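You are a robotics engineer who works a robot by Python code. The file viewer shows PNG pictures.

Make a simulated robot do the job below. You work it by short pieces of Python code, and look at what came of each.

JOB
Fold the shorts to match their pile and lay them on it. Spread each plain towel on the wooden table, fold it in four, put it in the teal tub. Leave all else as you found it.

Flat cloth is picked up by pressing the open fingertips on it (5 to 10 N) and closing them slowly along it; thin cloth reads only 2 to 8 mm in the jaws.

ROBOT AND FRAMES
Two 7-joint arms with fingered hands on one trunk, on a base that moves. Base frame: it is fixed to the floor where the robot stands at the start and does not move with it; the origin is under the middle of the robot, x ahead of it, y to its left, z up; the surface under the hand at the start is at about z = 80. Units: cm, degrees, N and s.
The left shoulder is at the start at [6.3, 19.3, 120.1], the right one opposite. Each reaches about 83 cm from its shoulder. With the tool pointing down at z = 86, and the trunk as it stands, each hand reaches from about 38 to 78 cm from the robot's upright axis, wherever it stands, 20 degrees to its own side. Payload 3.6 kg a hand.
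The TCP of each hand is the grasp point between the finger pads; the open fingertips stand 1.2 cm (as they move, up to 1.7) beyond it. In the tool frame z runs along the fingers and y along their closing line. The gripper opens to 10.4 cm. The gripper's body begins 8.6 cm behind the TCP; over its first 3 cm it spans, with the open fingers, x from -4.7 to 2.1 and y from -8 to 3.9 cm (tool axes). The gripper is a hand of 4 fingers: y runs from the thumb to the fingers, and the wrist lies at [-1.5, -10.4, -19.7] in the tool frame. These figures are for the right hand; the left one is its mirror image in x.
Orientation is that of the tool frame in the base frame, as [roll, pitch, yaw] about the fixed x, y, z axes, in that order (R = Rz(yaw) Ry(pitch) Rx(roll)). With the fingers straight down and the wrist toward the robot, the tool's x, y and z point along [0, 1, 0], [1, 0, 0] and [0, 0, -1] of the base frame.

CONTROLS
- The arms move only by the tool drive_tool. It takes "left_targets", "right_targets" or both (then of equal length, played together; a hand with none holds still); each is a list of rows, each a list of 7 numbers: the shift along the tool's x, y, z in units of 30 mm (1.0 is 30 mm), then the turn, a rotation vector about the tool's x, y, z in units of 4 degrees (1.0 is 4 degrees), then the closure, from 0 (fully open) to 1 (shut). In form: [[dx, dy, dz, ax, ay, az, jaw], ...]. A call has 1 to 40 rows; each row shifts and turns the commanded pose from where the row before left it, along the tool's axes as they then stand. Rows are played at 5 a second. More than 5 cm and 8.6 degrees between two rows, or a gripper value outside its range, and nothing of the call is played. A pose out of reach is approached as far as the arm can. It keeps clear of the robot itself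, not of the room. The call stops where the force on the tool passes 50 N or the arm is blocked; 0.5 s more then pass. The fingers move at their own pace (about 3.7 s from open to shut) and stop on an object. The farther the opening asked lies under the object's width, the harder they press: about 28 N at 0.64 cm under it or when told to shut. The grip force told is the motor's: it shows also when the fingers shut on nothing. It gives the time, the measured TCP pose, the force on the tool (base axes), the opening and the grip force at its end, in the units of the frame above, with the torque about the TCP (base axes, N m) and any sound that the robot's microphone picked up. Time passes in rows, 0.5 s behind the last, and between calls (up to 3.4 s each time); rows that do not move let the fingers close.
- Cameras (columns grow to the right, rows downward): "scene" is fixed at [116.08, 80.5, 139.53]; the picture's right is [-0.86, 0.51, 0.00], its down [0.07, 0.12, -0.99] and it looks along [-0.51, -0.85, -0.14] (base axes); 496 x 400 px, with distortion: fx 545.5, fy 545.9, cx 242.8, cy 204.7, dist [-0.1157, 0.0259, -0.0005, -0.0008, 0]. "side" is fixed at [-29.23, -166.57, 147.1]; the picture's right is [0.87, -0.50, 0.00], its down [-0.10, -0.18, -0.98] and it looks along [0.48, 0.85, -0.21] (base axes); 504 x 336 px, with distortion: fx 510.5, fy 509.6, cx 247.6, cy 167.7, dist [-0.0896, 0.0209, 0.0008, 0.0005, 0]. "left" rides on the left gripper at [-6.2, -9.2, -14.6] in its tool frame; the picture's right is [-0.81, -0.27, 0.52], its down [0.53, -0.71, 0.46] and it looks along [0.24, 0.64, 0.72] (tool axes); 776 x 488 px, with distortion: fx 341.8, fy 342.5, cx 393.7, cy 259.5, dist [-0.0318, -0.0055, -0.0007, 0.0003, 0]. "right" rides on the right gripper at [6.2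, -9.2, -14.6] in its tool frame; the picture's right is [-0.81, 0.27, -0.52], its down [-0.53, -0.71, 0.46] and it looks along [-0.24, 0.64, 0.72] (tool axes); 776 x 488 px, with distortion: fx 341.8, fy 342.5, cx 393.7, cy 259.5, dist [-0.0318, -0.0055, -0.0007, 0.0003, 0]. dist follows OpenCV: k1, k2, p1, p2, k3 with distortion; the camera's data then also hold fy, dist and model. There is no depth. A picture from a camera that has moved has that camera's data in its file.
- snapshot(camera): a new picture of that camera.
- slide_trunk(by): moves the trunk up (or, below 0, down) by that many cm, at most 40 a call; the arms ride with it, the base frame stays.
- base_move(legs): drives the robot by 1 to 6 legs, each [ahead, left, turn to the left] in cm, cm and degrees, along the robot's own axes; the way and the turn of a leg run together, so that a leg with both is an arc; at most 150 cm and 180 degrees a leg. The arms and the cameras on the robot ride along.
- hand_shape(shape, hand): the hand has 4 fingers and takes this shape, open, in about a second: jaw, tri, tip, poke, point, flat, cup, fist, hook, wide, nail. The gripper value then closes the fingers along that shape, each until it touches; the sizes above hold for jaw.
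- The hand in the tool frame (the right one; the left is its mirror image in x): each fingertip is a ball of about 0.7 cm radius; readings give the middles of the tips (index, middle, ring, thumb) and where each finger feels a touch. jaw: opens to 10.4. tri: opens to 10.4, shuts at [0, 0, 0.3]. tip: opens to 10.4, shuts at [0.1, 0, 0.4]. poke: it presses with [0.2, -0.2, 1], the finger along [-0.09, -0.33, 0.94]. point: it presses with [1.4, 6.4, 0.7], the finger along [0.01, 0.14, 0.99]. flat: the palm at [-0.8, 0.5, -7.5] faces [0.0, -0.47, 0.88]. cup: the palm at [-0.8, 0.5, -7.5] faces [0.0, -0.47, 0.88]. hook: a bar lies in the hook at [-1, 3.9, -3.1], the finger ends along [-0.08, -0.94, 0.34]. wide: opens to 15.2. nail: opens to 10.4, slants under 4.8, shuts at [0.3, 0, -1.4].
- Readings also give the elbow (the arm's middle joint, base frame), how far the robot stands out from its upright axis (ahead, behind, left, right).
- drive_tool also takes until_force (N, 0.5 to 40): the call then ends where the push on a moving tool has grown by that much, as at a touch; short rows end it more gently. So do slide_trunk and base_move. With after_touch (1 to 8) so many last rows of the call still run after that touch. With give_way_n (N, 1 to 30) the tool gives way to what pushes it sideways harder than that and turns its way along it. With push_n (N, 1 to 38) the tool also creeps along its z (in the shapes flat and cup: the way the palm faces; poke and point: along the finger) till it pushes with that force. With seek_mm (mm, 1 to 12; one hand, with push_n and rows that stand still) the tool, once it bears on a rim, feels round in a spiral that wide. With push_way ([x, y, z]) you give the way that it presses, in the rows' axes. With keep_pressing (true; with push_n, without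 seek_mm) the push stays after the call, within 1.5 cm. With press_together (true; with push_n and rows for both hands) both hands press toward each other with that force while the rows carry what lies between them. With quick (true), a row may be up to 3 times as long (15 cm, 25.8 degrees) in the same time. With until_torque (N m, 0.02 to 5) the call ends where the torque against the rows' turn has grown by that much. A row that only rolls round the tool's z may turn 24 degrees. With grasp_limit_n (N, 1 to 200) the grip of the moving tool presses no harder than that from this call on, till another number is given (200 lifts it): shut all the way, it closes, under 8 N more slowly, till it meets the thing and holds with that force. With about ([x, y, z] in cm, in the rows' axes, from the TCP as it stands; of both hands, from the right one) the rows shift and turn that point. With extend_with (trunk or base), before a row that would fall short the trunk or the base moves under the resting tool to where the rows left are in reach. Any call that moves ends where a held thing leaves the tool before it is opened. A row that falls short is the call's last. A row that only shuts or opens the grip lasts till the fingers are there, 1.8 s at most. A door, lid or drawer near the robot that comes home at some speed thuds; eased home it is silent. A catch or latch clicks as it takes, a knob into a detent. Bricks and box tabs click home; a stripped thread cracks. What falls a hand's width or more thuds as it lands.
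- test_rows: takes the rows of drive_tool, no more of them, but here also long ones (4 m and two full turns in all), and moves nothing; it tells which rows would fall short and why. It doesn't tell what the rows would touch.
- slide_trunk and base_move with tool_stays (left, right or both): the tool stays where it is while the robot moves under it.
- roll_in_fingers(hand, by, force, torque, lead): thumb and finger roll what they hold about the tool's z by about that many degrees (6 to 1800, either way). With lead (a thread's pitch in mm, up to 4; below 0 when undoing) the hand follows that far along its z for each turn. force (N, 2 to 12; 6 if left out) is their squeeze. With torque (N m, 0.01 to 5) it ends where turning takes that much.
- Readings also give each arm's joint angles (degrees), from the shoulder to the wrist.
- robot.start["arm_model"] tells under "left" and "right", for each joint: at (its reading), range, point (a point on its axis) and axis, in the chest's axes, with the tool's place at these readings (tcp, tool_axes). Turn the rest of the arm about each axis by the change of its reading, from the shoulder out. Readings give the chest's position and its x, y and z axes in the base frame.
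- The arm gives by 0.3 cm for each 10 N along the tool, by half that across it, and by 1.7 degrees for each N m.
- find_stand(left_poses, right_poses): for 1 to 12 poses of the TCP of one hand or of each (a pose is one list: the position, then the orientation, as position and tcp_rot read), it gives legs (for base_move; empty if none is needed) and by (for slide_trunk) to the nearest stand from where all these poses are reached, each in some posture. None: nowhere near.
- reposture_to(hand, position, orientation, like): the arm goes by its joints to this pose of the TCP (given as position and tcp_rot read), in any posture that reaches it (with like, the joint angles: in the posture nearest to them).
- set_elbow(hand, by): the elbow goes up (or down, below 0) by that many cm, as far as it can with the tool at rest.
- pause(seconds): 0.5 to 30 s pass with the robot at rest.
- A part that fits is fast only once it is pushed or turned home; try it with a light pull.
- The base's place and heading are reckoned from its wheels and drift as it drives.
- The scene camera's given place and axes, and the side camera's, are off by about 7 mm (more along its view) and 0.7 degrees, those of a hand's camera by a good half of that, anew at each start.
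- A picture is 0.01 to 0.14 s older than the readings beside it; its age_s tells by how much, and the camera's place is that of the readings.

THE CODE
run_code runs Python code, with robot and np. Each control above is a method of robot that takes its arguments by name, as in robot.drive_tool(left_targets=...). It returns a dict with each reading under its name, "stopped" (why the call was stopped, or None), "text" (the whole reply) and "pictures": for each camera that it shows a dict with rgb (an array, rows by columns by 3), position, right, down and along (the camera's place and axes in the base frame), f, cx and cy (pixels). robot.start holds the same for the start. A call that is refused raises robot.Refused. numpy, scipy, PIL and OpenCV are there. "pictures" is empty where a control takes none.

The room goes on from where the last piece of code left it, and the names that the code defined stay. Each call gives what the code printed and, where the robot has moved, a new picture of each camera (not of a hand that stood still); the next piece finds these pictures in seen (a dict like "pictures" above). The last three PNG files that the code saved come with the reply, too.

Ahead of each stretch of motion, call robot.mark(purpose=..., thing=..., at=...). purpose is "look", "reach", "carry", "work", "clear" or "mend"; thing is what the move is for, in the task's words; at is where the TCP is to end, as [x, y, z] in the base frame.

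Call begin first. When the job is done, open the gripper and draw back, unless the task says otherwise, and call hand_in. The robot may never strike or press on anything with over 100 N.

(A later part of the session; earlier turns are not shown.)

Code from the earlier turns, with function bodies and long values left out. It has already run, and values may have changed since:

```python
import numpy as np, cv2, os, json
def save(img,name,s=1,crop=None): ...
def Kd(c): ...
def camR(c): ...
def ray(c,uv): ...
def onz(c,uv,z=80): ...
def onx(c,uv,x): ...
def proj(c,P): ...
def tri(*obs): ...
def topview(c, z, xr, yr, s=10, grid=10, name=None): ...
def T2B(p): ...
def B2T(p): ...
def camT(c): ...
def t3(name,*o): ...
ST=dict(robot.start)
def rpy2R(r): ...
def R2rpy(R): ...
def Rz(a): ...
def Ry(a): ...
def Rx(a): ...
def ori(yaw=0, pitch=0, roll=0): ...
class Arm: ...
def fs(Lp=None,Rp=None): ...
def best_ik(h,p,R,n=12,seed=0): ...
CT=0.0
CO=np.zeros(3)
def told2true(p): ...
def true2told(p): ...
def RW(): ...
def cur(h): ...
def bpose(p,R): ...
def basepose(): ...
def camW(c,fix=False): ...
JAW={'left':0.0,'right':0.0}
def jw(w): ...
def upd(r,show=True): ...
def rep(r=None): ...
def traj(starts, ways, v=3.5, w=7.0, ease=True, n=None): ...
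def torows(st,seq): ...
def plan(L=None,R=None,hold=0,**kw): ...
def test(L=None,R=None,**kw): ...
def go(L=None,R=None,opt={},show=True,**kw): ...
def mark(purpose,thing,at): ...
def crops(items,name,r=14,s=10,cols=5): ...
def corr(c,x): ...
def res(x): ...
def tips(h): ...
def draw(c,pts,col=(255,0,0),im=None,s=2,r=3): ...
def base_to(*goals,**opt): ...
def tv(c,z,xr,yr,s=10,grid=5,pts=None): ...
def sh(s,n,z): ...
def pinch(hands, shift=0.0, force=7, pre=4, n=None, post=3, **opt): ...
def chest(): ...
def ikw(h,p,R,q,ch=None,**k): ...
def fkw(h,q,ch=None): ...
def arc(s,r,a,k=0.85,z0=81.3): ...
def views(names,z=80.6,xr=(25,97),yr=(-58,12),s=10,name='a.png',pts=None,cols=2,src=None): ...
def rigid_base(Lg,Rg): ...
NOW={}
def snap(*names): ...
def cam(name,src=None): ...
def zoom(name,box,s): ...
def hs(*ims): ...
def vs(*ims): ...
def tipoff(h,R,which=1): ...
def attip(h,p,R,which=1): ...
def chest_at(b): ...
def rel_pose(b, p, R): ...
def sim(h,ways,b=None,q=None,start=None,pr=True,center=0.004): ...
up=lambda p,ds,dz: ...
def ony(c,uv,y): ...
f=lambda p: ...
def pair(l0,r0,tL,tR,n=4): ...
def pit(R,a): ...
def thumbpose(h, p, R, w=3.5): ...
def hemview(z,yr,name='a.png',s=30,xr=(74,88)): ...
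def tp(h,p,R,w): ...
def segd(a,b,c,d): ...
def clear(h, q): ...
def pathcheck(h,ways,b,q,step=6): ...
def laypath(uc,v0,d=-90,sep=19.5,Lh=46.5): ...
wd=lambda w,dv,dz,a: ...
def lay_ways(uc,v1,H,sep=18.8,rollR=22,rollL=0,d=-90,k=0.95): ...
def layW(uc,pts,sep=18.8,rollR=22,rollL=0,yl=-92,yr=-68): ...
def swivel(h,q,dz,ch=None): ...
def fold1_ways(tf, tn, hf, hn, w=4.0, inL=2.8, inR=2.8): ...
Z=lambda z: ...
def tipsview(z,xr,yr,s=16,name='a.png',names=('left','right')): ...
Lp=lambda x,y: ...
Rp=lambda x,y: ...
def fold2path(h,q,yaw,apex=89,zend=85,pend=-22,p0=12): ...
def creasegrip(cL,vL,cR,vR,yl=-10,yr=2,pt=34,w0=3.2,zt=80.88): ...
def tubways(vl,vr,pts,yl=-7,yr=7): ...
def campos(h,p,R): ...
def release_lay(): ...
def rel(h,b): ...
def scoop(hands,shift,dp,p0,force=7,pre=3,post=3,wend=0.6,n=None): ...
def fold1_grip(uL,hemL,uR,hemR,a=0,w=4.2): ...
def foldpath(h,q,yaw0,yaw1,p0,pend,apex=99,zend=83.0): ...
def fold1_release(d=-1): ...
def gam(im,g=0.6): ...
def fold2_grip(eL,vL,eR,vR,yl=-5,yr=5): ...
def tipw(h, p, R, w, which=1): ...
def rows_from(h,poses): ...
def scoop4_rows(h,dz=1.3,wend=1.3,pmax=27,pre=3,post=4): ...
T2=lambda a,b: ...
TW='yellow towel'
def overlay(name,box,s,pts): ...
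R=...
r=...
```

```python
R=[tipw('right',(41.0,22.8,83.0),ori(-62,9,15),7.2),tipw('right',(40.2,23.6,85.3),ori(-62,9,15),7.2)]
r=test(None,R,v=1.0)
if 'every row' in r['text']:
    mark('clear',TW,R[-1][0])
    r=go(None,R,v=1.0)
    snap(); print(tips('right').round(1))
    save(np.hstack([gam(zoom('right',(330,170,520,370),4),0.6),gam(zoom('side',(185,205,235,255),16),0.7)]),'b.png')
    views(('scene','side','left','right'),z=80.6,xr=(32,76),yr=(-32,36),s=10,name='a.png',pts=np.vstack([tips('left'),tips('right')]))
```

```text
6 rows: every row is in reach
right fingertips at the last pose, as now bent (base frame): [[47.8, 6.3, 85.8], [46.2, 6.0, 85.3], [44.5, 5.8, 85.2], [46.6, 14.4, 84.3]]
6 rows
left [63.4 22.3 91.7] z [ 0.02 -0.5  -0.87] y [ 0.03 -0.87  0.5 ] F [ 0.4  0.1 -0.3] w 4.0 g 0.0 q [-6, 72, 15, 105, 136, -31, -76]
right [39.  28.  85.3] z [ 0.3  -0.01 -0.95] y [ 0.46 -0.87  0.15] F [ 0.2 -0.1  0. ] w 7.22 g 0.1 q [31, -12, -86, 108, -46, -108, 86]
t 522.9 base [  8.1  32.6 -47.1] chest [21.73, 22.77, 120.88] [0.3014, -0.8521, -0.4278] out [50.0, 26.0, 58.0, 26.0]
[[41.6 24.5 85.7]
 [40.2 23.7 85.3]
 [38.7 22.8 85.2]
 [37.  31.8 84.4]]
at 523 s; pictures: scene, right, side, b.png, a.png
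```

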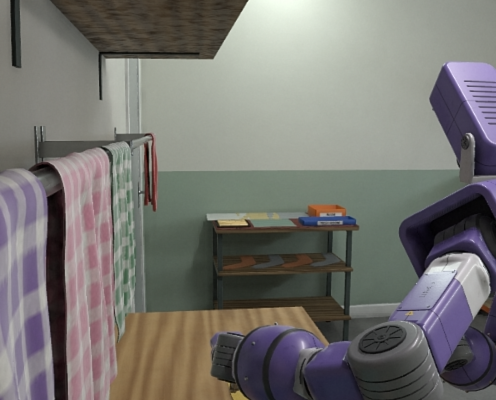

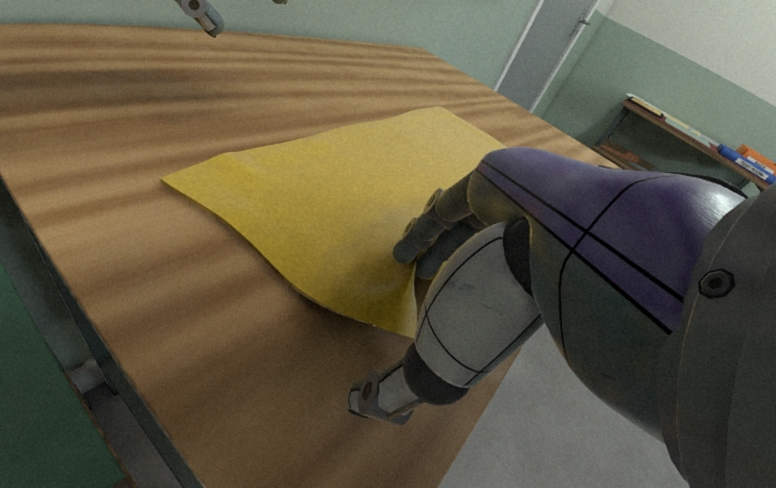

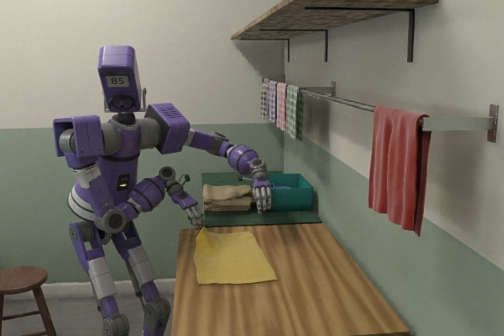

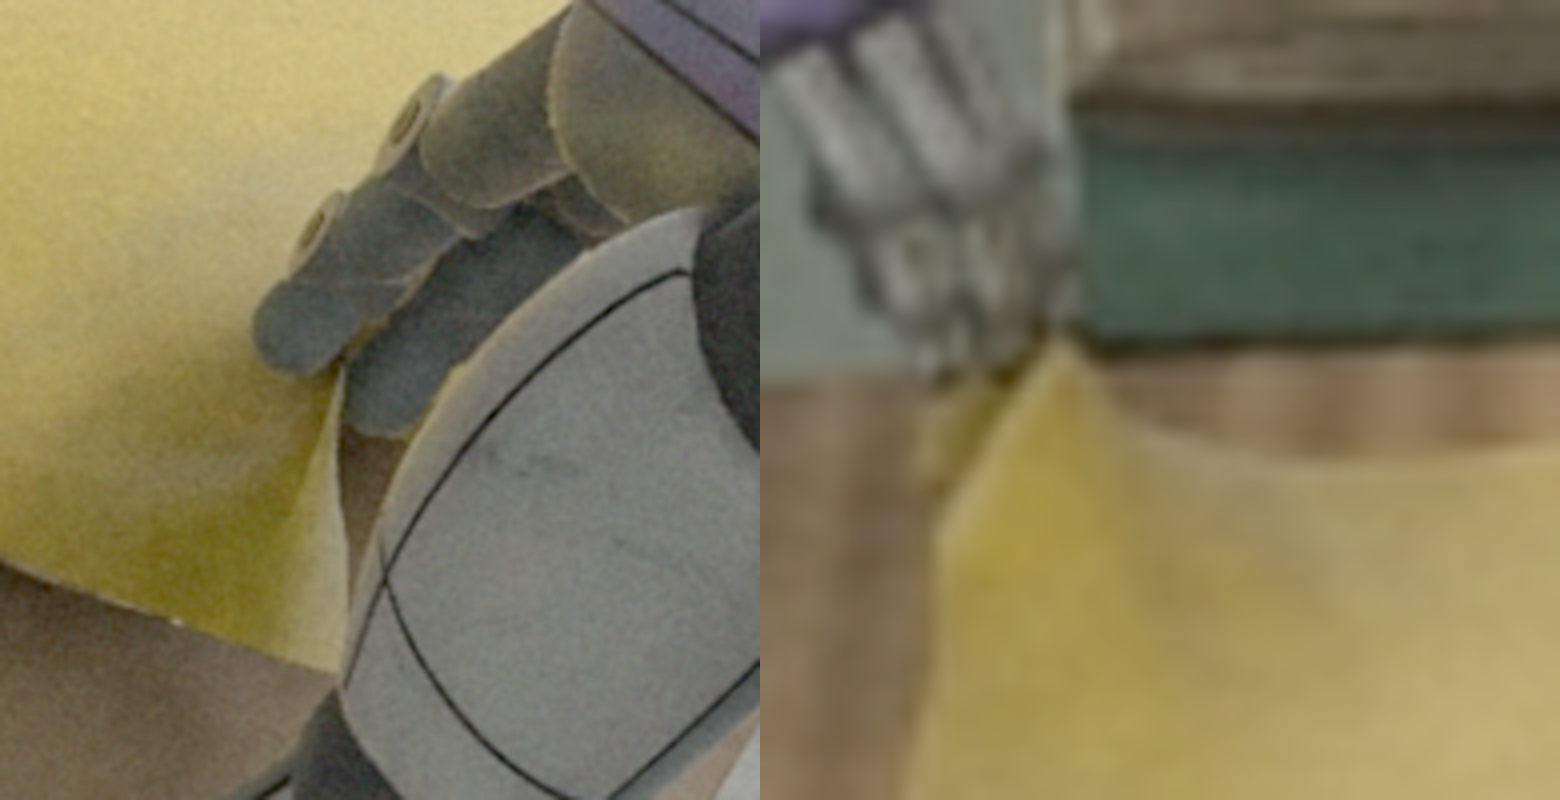

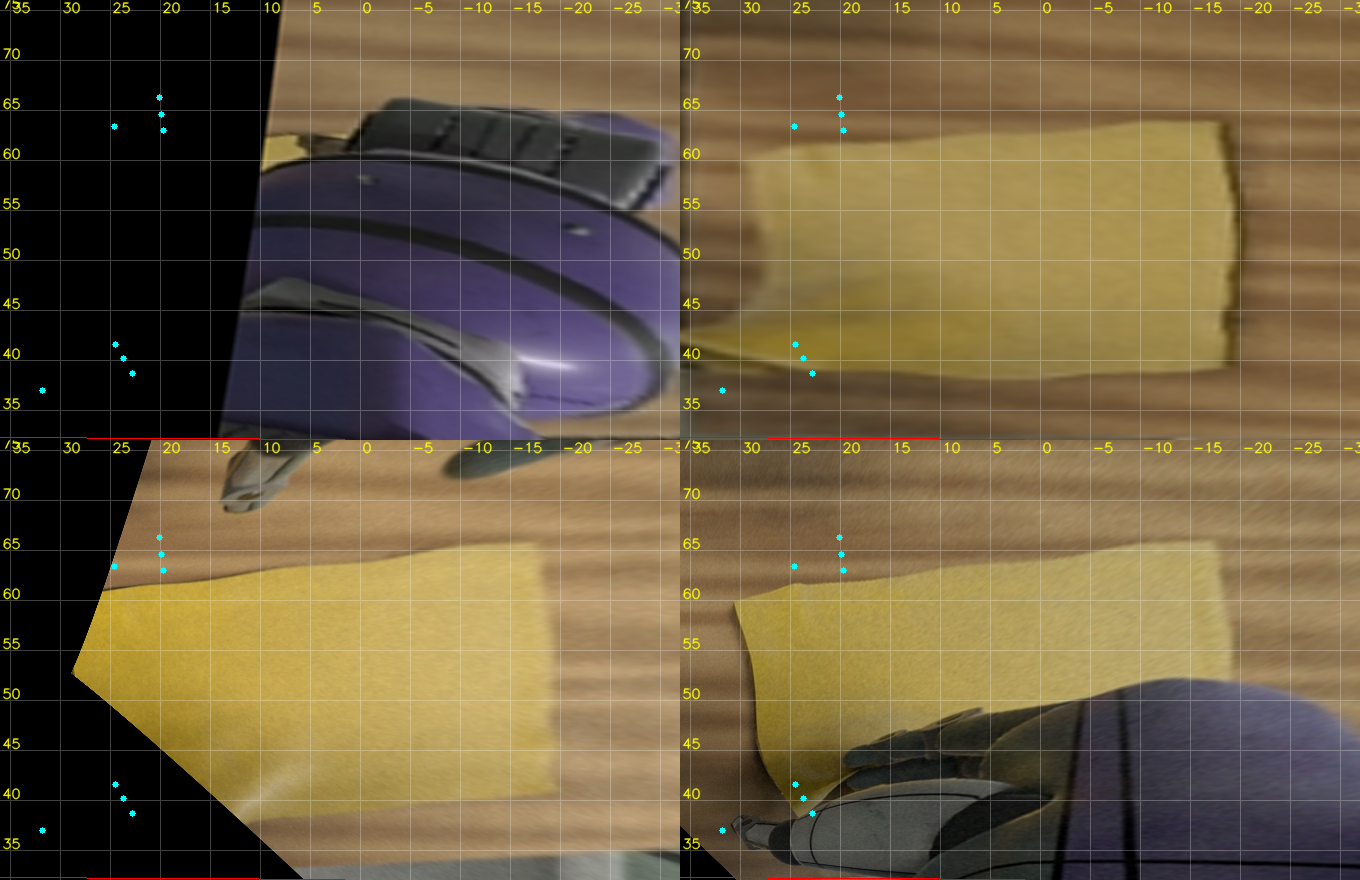

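```python
RL_=ori(-88,26)
L=[tipw('left',(54,23.2,86),RL_,4,3),tipw('left',(50.5,22.8,83.2),RL_,4,3),tipw('left',(50.5,22.8,81.5),RL_,4,3)]
r=test(L,None,v=2.0)
if 'every row' in r['text']:
    mark('mend',TW,L[-1][0])
    r=go(L,None,v=2.0)
    r=robot.drive_tool(left_targets=[[0,0,0,0,0,0,JAW['left']]]*4,push_n=4,keep_pressing=True); upd(r)
    print(tips('left').round(1))
    R=[tipw('right',(39.6,24.0,87.5),ori(-62,9,15),7.2),tipw('right',(39.3,24.0,91),ori(-62,12,15),6.5)]
    r=test(None,R,v=1.2)
    if 'every row' in r['text']:
        r=go(None,R,v=1.2,opt=dict(until_force=10))
    snap()
    save(np.hstack([gam(zoom('right',(230,120,520,420),3),0.6)[:800],gam(zoom('side',(185,205,235,255),16),0.7)]),'b.png')
    views(('scene','side','left','right'),z=80.6,xr=(32,76),yr=(-32,36),s=10,name='a.png',pts=np.vstack([tips('left'),tips('right')]))
```

```text
10 rows: every row is in reach
left fingertips at the last pose, as now bent (base frame): [[53.0, -3.4, 83.8], [54.6, -4.0, 83.8], [56.2, -4.5, 84.2], [55.4, 1.0, 81.5]]
10 rows
left [50.6 20.4 83.1] z [ 0.02 -0.44 -0.9 ] y [ 0.03 -0.9   0.44] F [ 0.3  0.2 -0.2] w 4.0 g 0.0 q [-7, 72, -9, 121, 122, -5, -72]
right [39.  27.9 85.3] z [ 0.3  -0.01 -0.95] y [ 0.46 -0.87  0.15] F [ 0.1 -0.1 -0.2] w 7.0 g 0.1 q [31, -12, -86, 107, -46, -108, 86]
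t 525.6 base [  8.1  32.6 -47.1] chest [21.72, 22.77, 120.91] [0.3015, -0.8523, -0.4274] out [43.0, 26.0, 56.0, 26.0]
left [50.6 20.2 82.6] z [ 0.01 -0.44 -0.9 ] y [ 0.03 -0.9   0.44] F [0.3 0.3 1.1] w 4.01 g 0.0 q [-5, 71, -11, 120, 122, -5, -72]
right [39.  28.  85.3] z [ 0.3  -0.01 -0.95] y [ 0.46 -0.87  0.15] F [-0.1 -0.3 -0.3] w 7.34 g 0.0 q [31, -12, -86, 108, -46, -108, 86]
t 526.9 base [  8.1  32.6 -47.1] chest [21.72, 22.78, 120.91] [0.3015, -0.8523, -0.4273] out [44.0, 26.0, 56.0, 26.0]
[[50.1 17.6 83.4]
 [51.7 17.7 83.5]
 [53.5 17.9 83.8]
 [50.5 22.6 81.1]]
7 rows: right hand would fall short: row 4, 5, 6 (row 4: the arm would meet the robot's body; short by 1.1 cm and 1.0 degrees; no clear posture reaches the last pose from here; it does with the base -7.1 cm ahead and 7.1 to the left; it does with the tool turned by [11.0, -9.0, 5.0] degrees about the base axes; with extend_with the robot looks for a place from which the rows are in reach)
right fingertips at the last pose, as now bent (base frame): [[47.2, 6.3, 91.4], [45.6, 6.1, 91.1], [43.8, 6.0, 91.0], [45.9, 14.9, 89.6]]
at 527 s; pictures: scene, left, side, b.png, a.png
```

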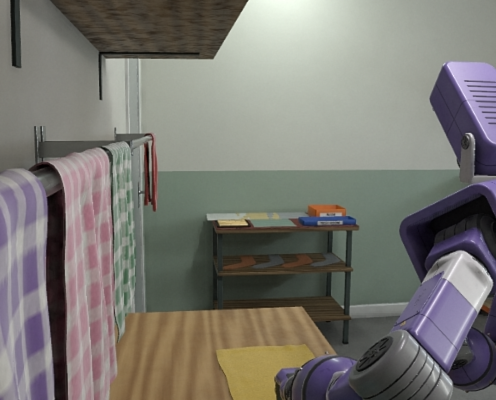

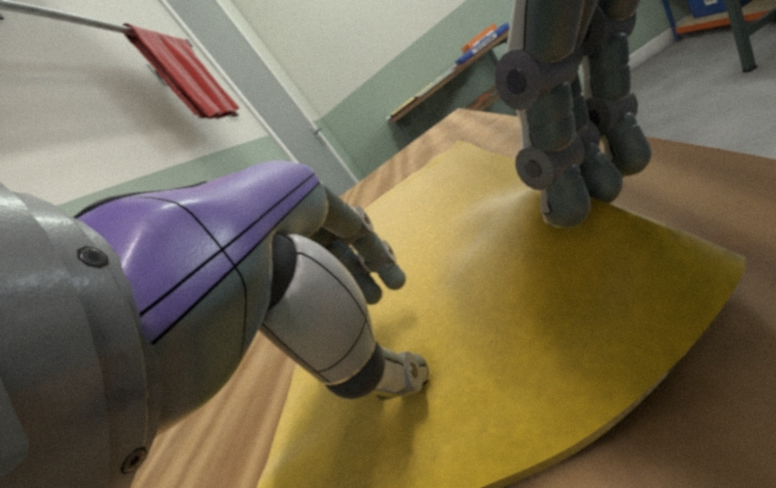

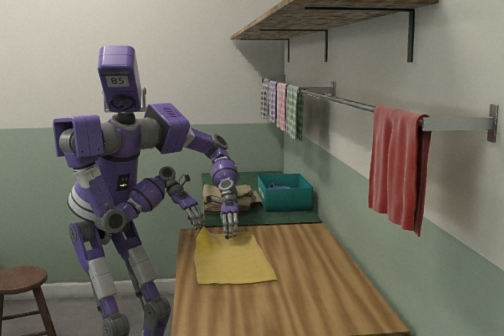

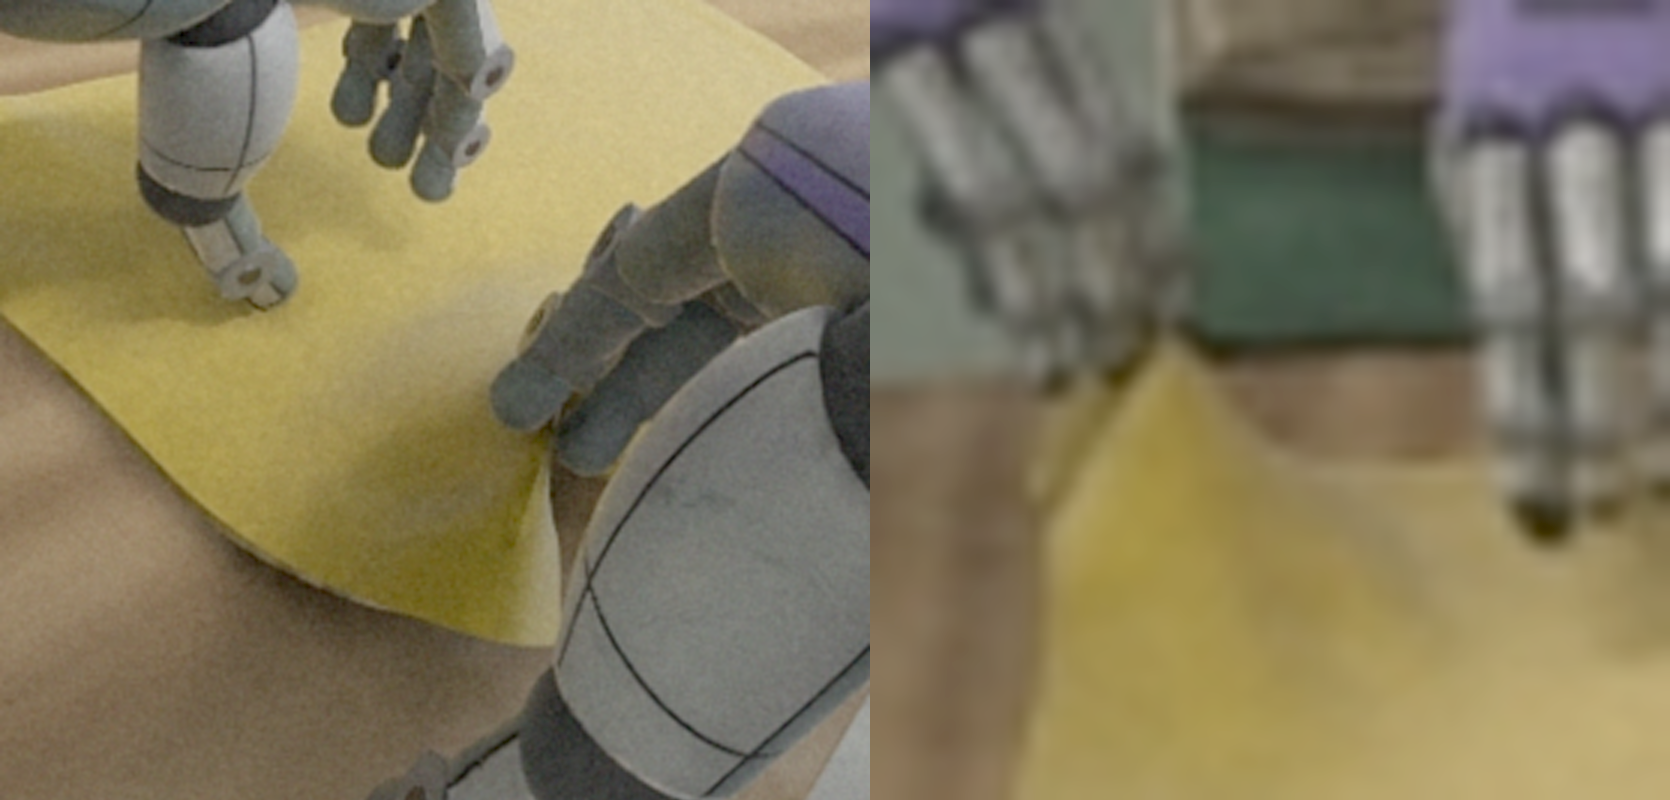

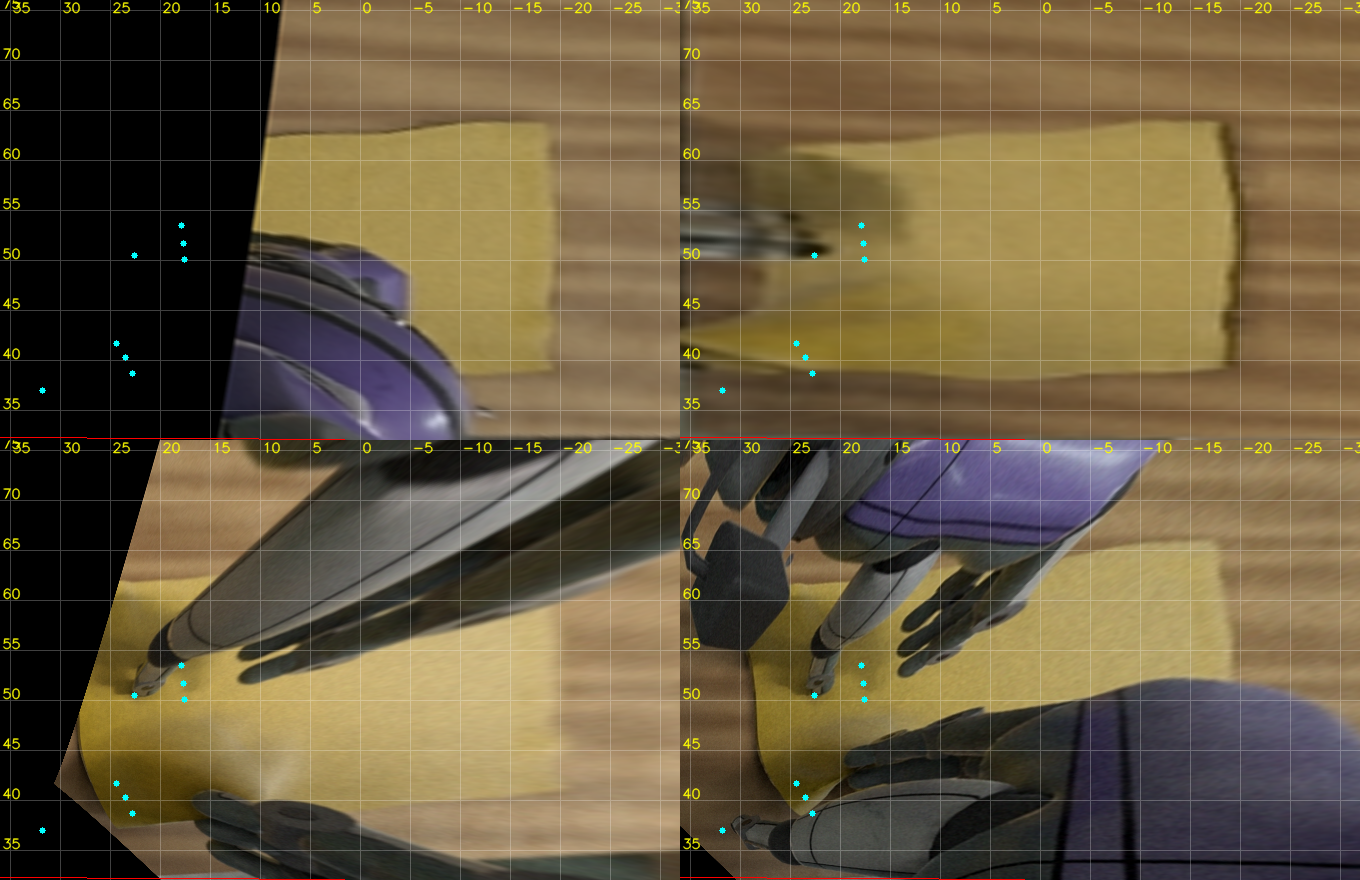

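```python
p,Rl=cur('left'); d=Rl.T@np.array([3.6,-0.4,0])/3; n=7
rows=[[0,0,0,0,0,0,JAW['left']]]*1+[[*map(float,d/n),0,0,0,JAW['left']]]*n
r=robot.drive_tool(left_targets=rows,push_n=6,push_way=[float(x) for x in Rl.T@np.array([0,0,-1.])]); upd(r)
snap(); print(tips('left').round(1))
save(np.hstack([gam(zoom('right',(230,120,520,420),3),0.6)[:800],gam(zoom('side',(185,205,235,255),16),0.7)]),'b.png')
views(('scene','side','left','right'),z=80.6,xr=(32,76),yr=(-32,36),s=10,name='a.png',pts=np.vstack([tips('left'),tips('right')]))
```

```text
left [54.1 19.8 82.5] z [ 0.01 -0.44 -0.9 ] y [ 0.03 -0.9   0.44] F [-1.5 -0.6  5.6] w 3.98 g 0.0 q [1, 69, -11, 113, 122, -12, -72]
right [39.  27.9 85.3] z [ 0.3  -0.01 -0.95] y [ 0.46 -0.87  0.15] F [ 0.2 -0.   0.1] w 7.04 g 0.1 q [31, -12, -86, 108, -46, -108, 86]
t 529.0 base [  8.1  32.6 -47.1] chest [21.68, 22.8, 120.91] [0.3016, -0.8524, -0.4271] out [46.0, 26.0, 56.0, 26.0]
[[53.6 17.1 83.2]
 [55.2 17.3 83.3]
 [56.9 17.4 83.6]
 [54.2 22.  81. ]]
at 529 s; pictures: scene, right, left, side, b.png, a.png
```

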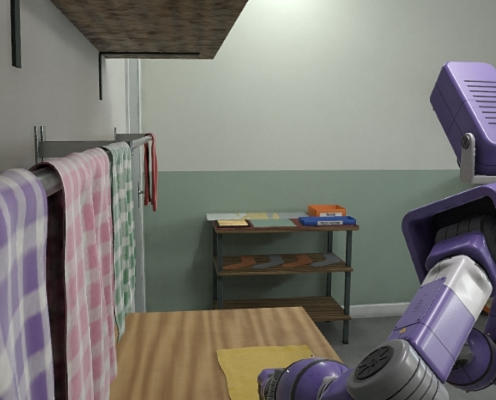

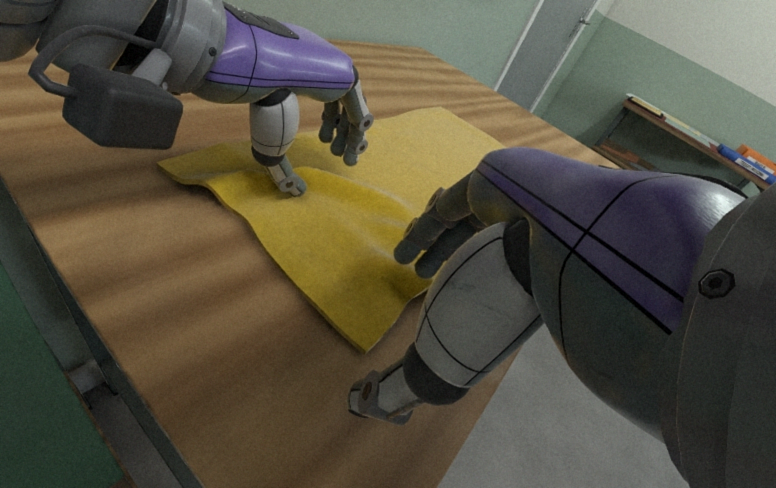

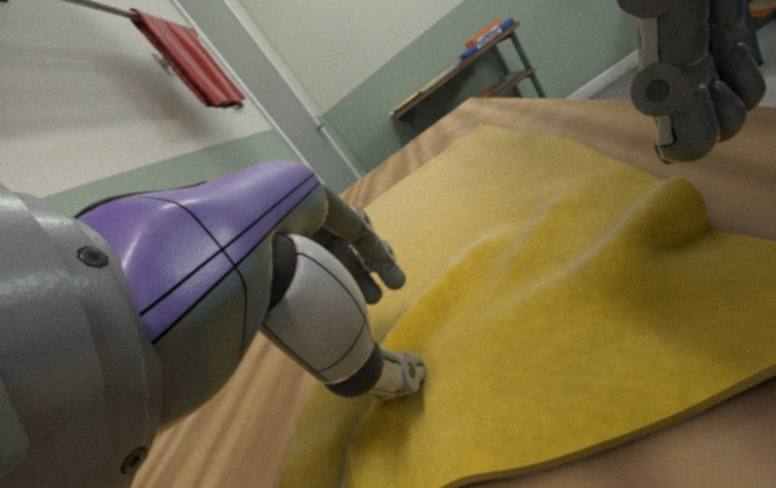

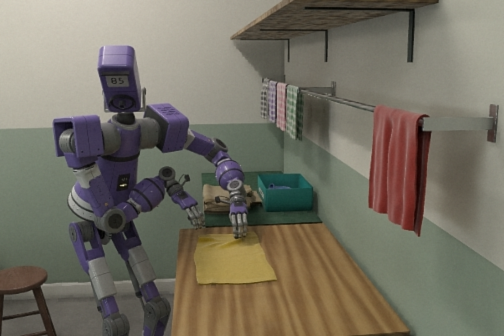

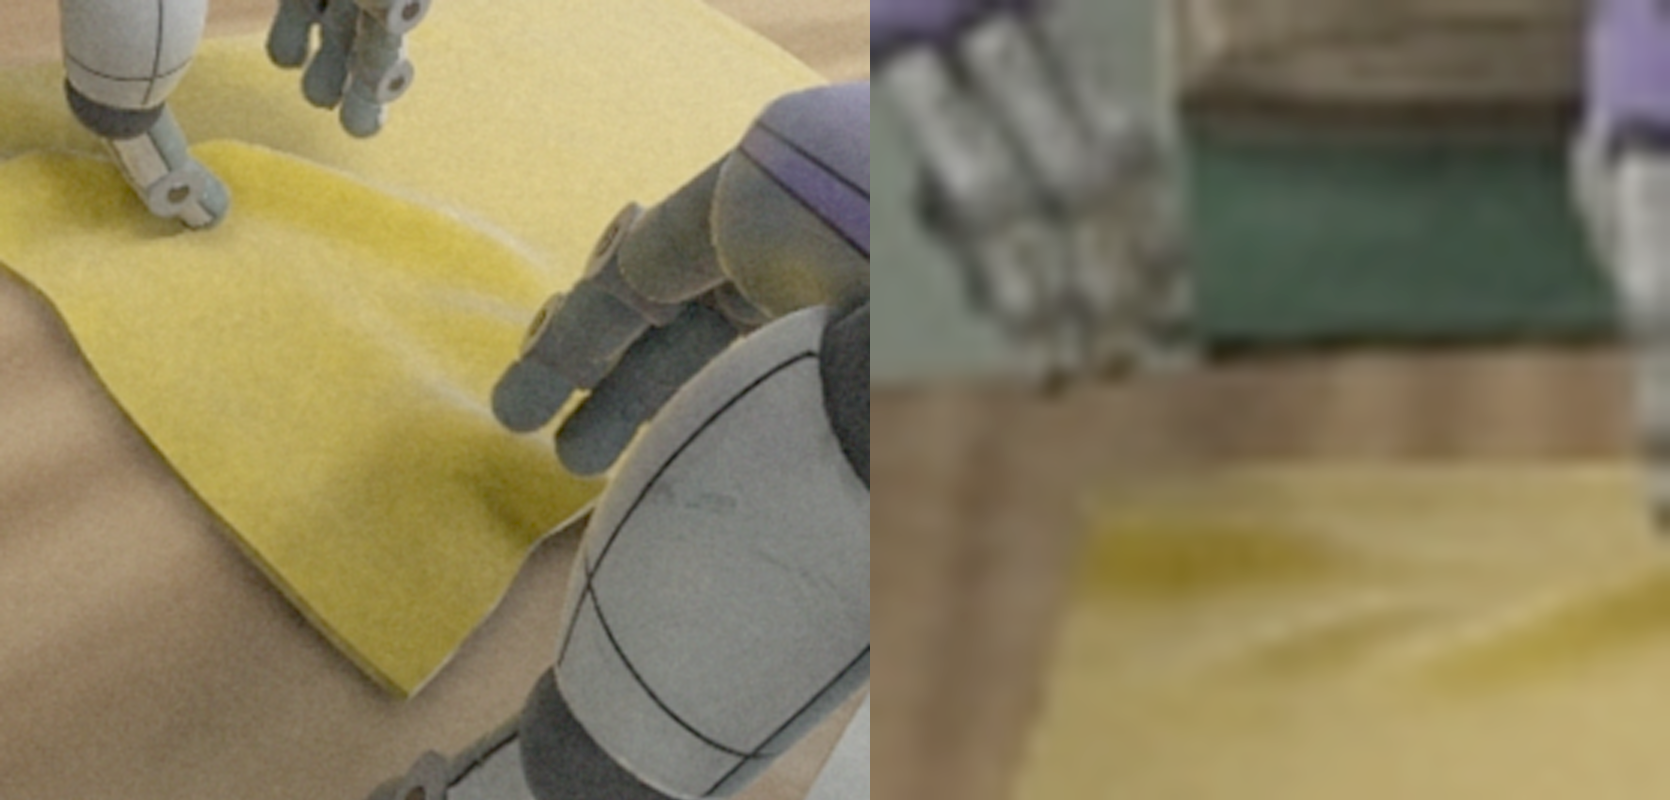

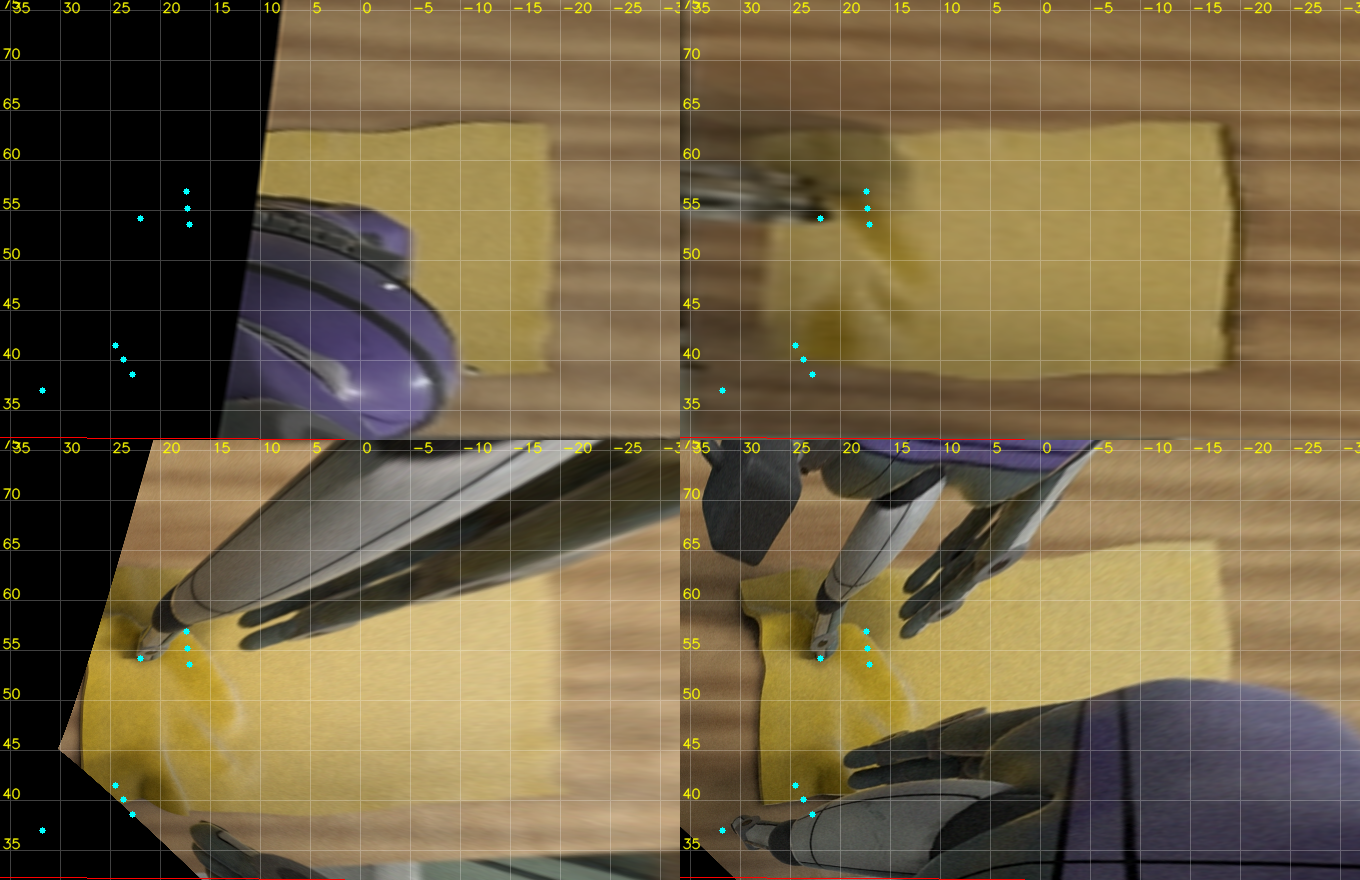

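```python
p,Rl=cur('left'); d=Rl.T@np.array([-0.9,1.5,0])/3; n=4
rows=[[*map(float,d/n),0,0,0,JAW['left']]]*n
r=robot.drive_tool(left_targets=rows,push_n=4,push_way=[float(x) for x in Rl.T@np.array([0,0,-1.])]); upd(r)
p,Rl=cur('left')
L=[(p+[0,0.2,2.5],Rl,jw(4)),((58,23,91),ori(-88,24),jw(4.2))]
R=[((40,27,87),ori(-60,10,15),jw(6)),((45,23,91.5),ori(-55,14,14),jw(4.2))]
r=test(L,R,v=2.0)
if 'every row' in r['text']:
    mark('clear',TW,L[-1][0])
    r=go(L,R,v=2.0)
snap()
save(np.vstack([gam(NOW['left']['rgb'],0.8),gam(NOW['right']['rgb'],0.8)]),'b.png',s=1.3)
views(('scene','side','left','right'),z=80.6,xr=(32,76),yr=(-32,36),s=10,name='a.png',pts=np.vstack([tips('left'),tips('right')]))
```

```text
left [53.4 21.2 82.5] z [ 0.02 -0.44 -0.9 ] y [ 0.03 -0.9   0.44] F [ 1.8 -1.   4.9] w 4.15 g 0.0 q [-7, 67, -3, 115, 122, -14, -75]
right [39.  28.  85.3] z [ 0.3  -0.01 -0.95] y [ 0.46 -0.87  0.15] F [ 0.2 -0.3  0. ] w 7.04 g 0.1 q [31, -12, -86, 108, -46, -108, 86]
t 530.3 base [  8.1  32.6 -47.1] chest [21.71, 22.77, 120.91] [0.3016, -0.8523, -0.4273] out [45.0, 26.0, 55.0, 26.0]
7 rows: every row is in reach
left fingertips at the last pose, as now bent (base frame): [[60.8, -3.9, 91.5], [62.4, -4.5, 91.5], [64.0, -5.1, 91.9], [63.3, 0.7, 89.3]]
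right fingertips at the last pose, as now bent (base frame): [[52.0, -0.6, 92.3], [50.4, -1.1, 91.9], [48.7, -1.5, 91.9], [49.6, 7.5, 90.2]]
7 rows
left [57.9 23.  90.8] z [ 0.01 -0.41 -0.91] y [ 0.03 -0.91  0.41] F [ 0.4 -0.  -0.2] w 4.23 g 0.1 q [-29, 75, 30, 118, 124, -22, -62]
right [45.  23.  91.5] z [ 0.33 -0.05 -0.94] y [ 0.56 -0.8   0.24] F [ 0.1 -0.2 -0.1] w 4.23 g 0.1 q [50, -14, -82, 110, -31, -111, 80]
t 532.2 base [  8.1  32.6 -47.1] chest [21.72, 22.77, 120.9] [0.3015, -0.8523, -0.4275] out [47.0, 26.0, 57.0, 26.0]
at 532 s; pictures: scene, right, left, side, b.png, a.png
```

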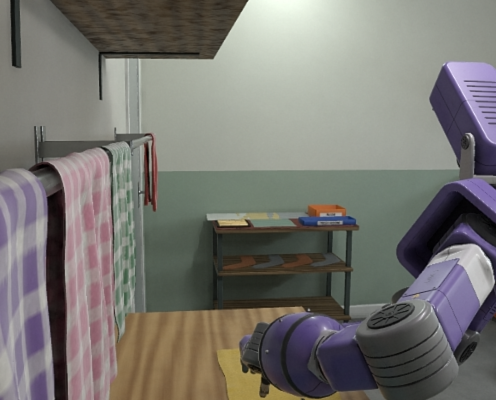

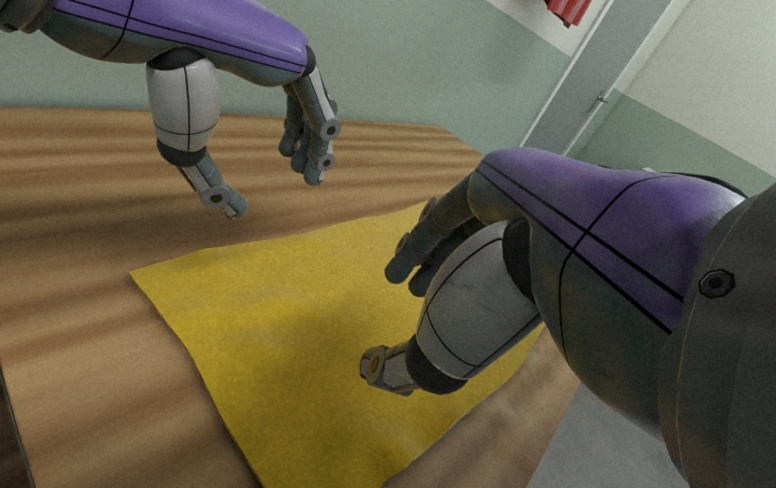

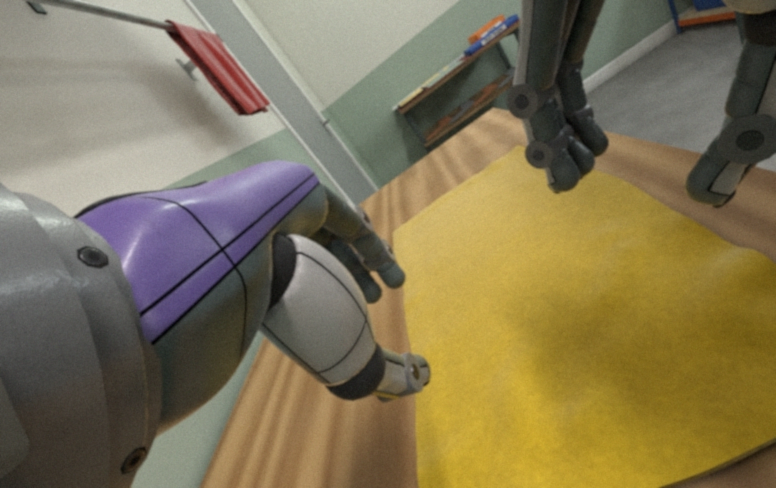

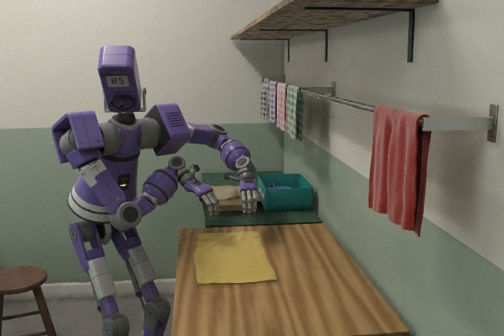

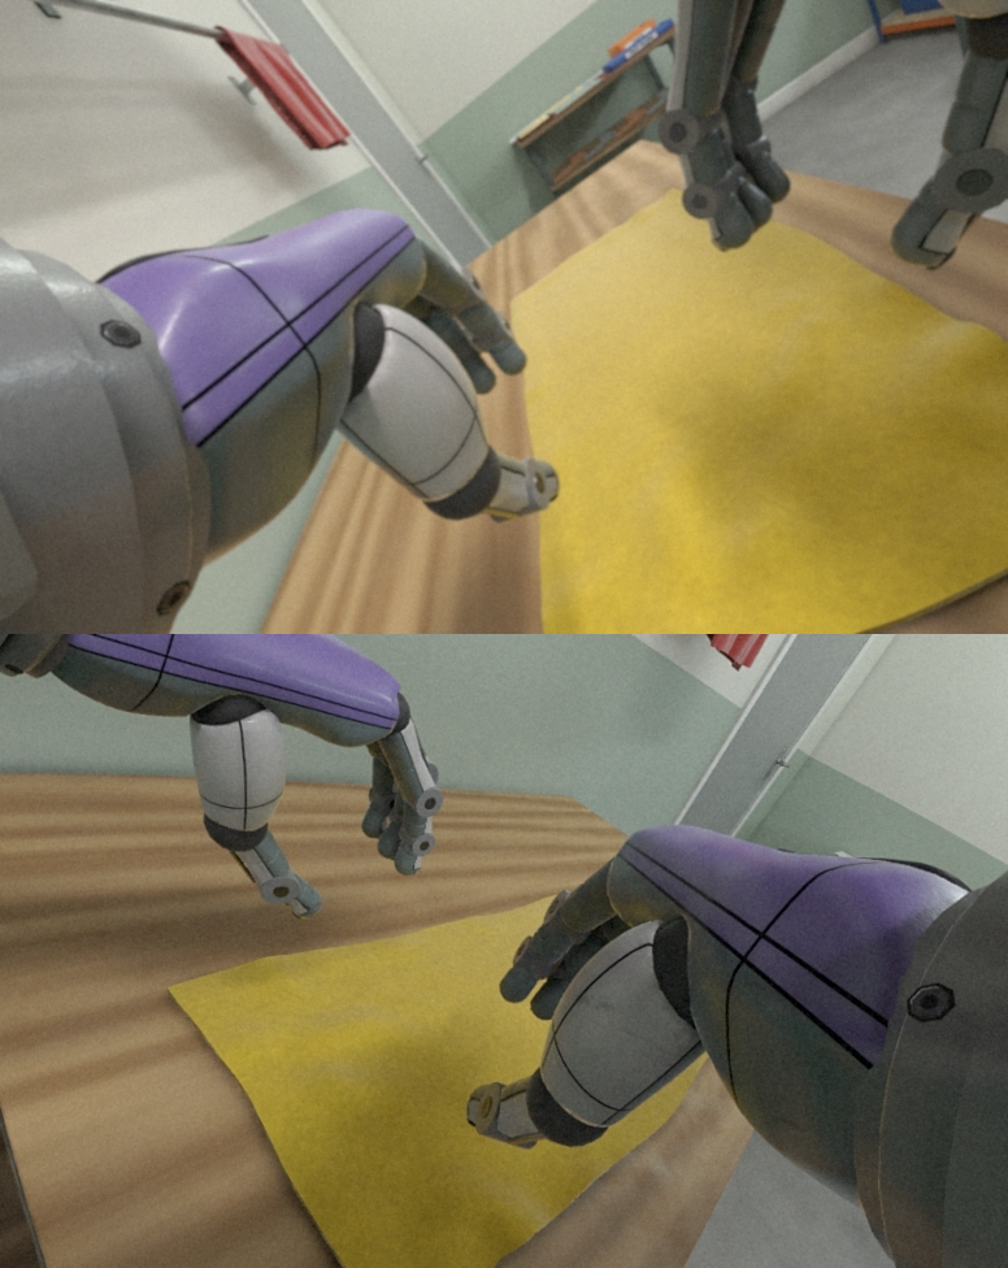

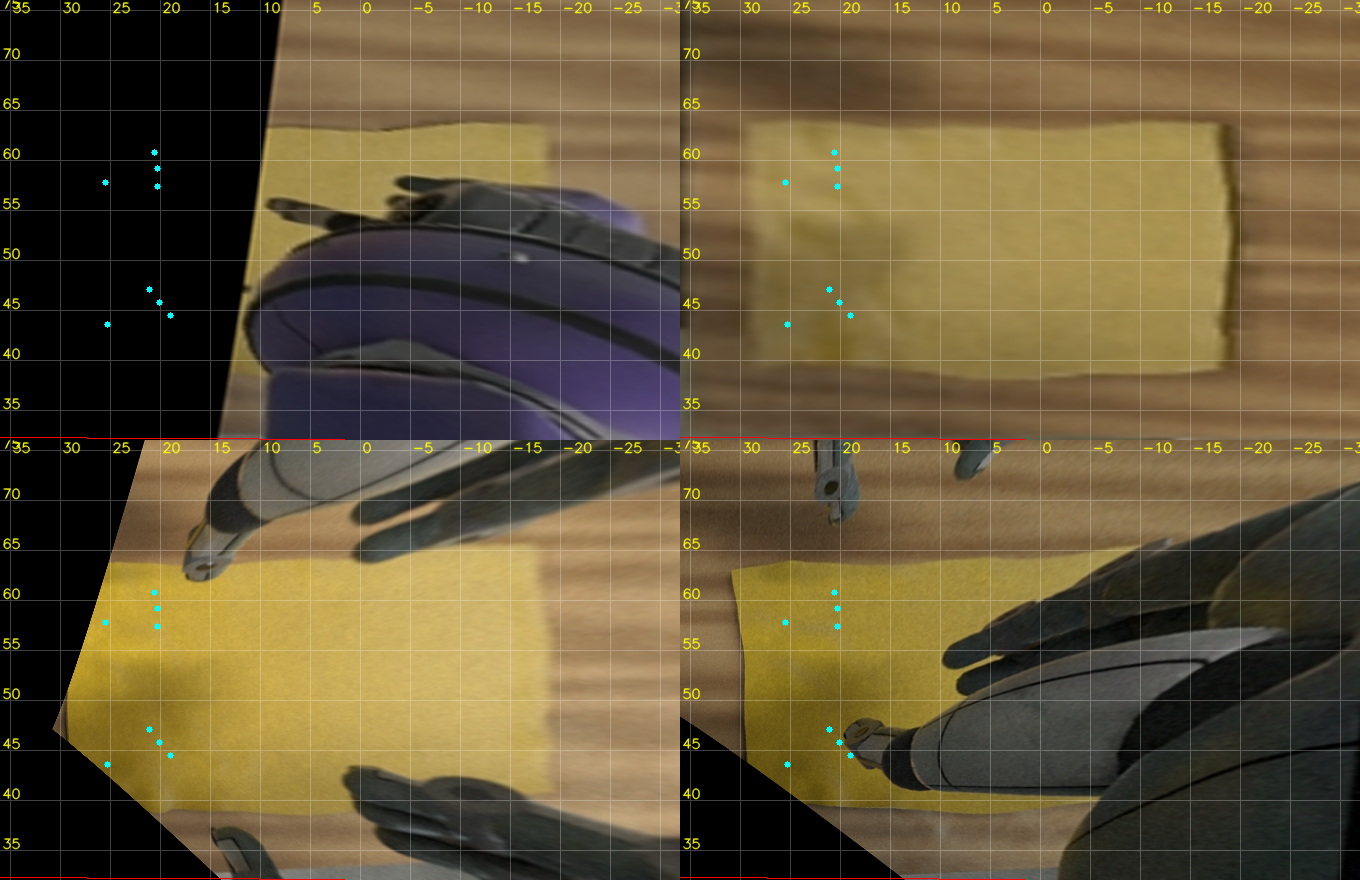

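```python
print(CT,CO)
pt=true2told(np.array([64.3,6.8,80]))
CT=CT-2.4; CO=np.zeros(3); CO=np.array([63.7,5.6,80])-told2true(pt); CO[2]=0
print(CT,CO,basepose(),cur('left')[0],cur('right')[0])
views(('scene','side','left','right'),z=80.4,xr=(28,72),yr=(-32,36),s=10,name='a.png')
```

```text
0.0 [0. 0. 0.]
-2.4 [-0.82835242  1.49856929  0.        ] (np.float64(8.596595308045842), np.float64(33.76861205906934), -49.49999999999999) [58.02301236 22.06767631 90.79      ] [45.09333849 22.62241373 91.51      ]
at 532 s; pictures: a.png
```

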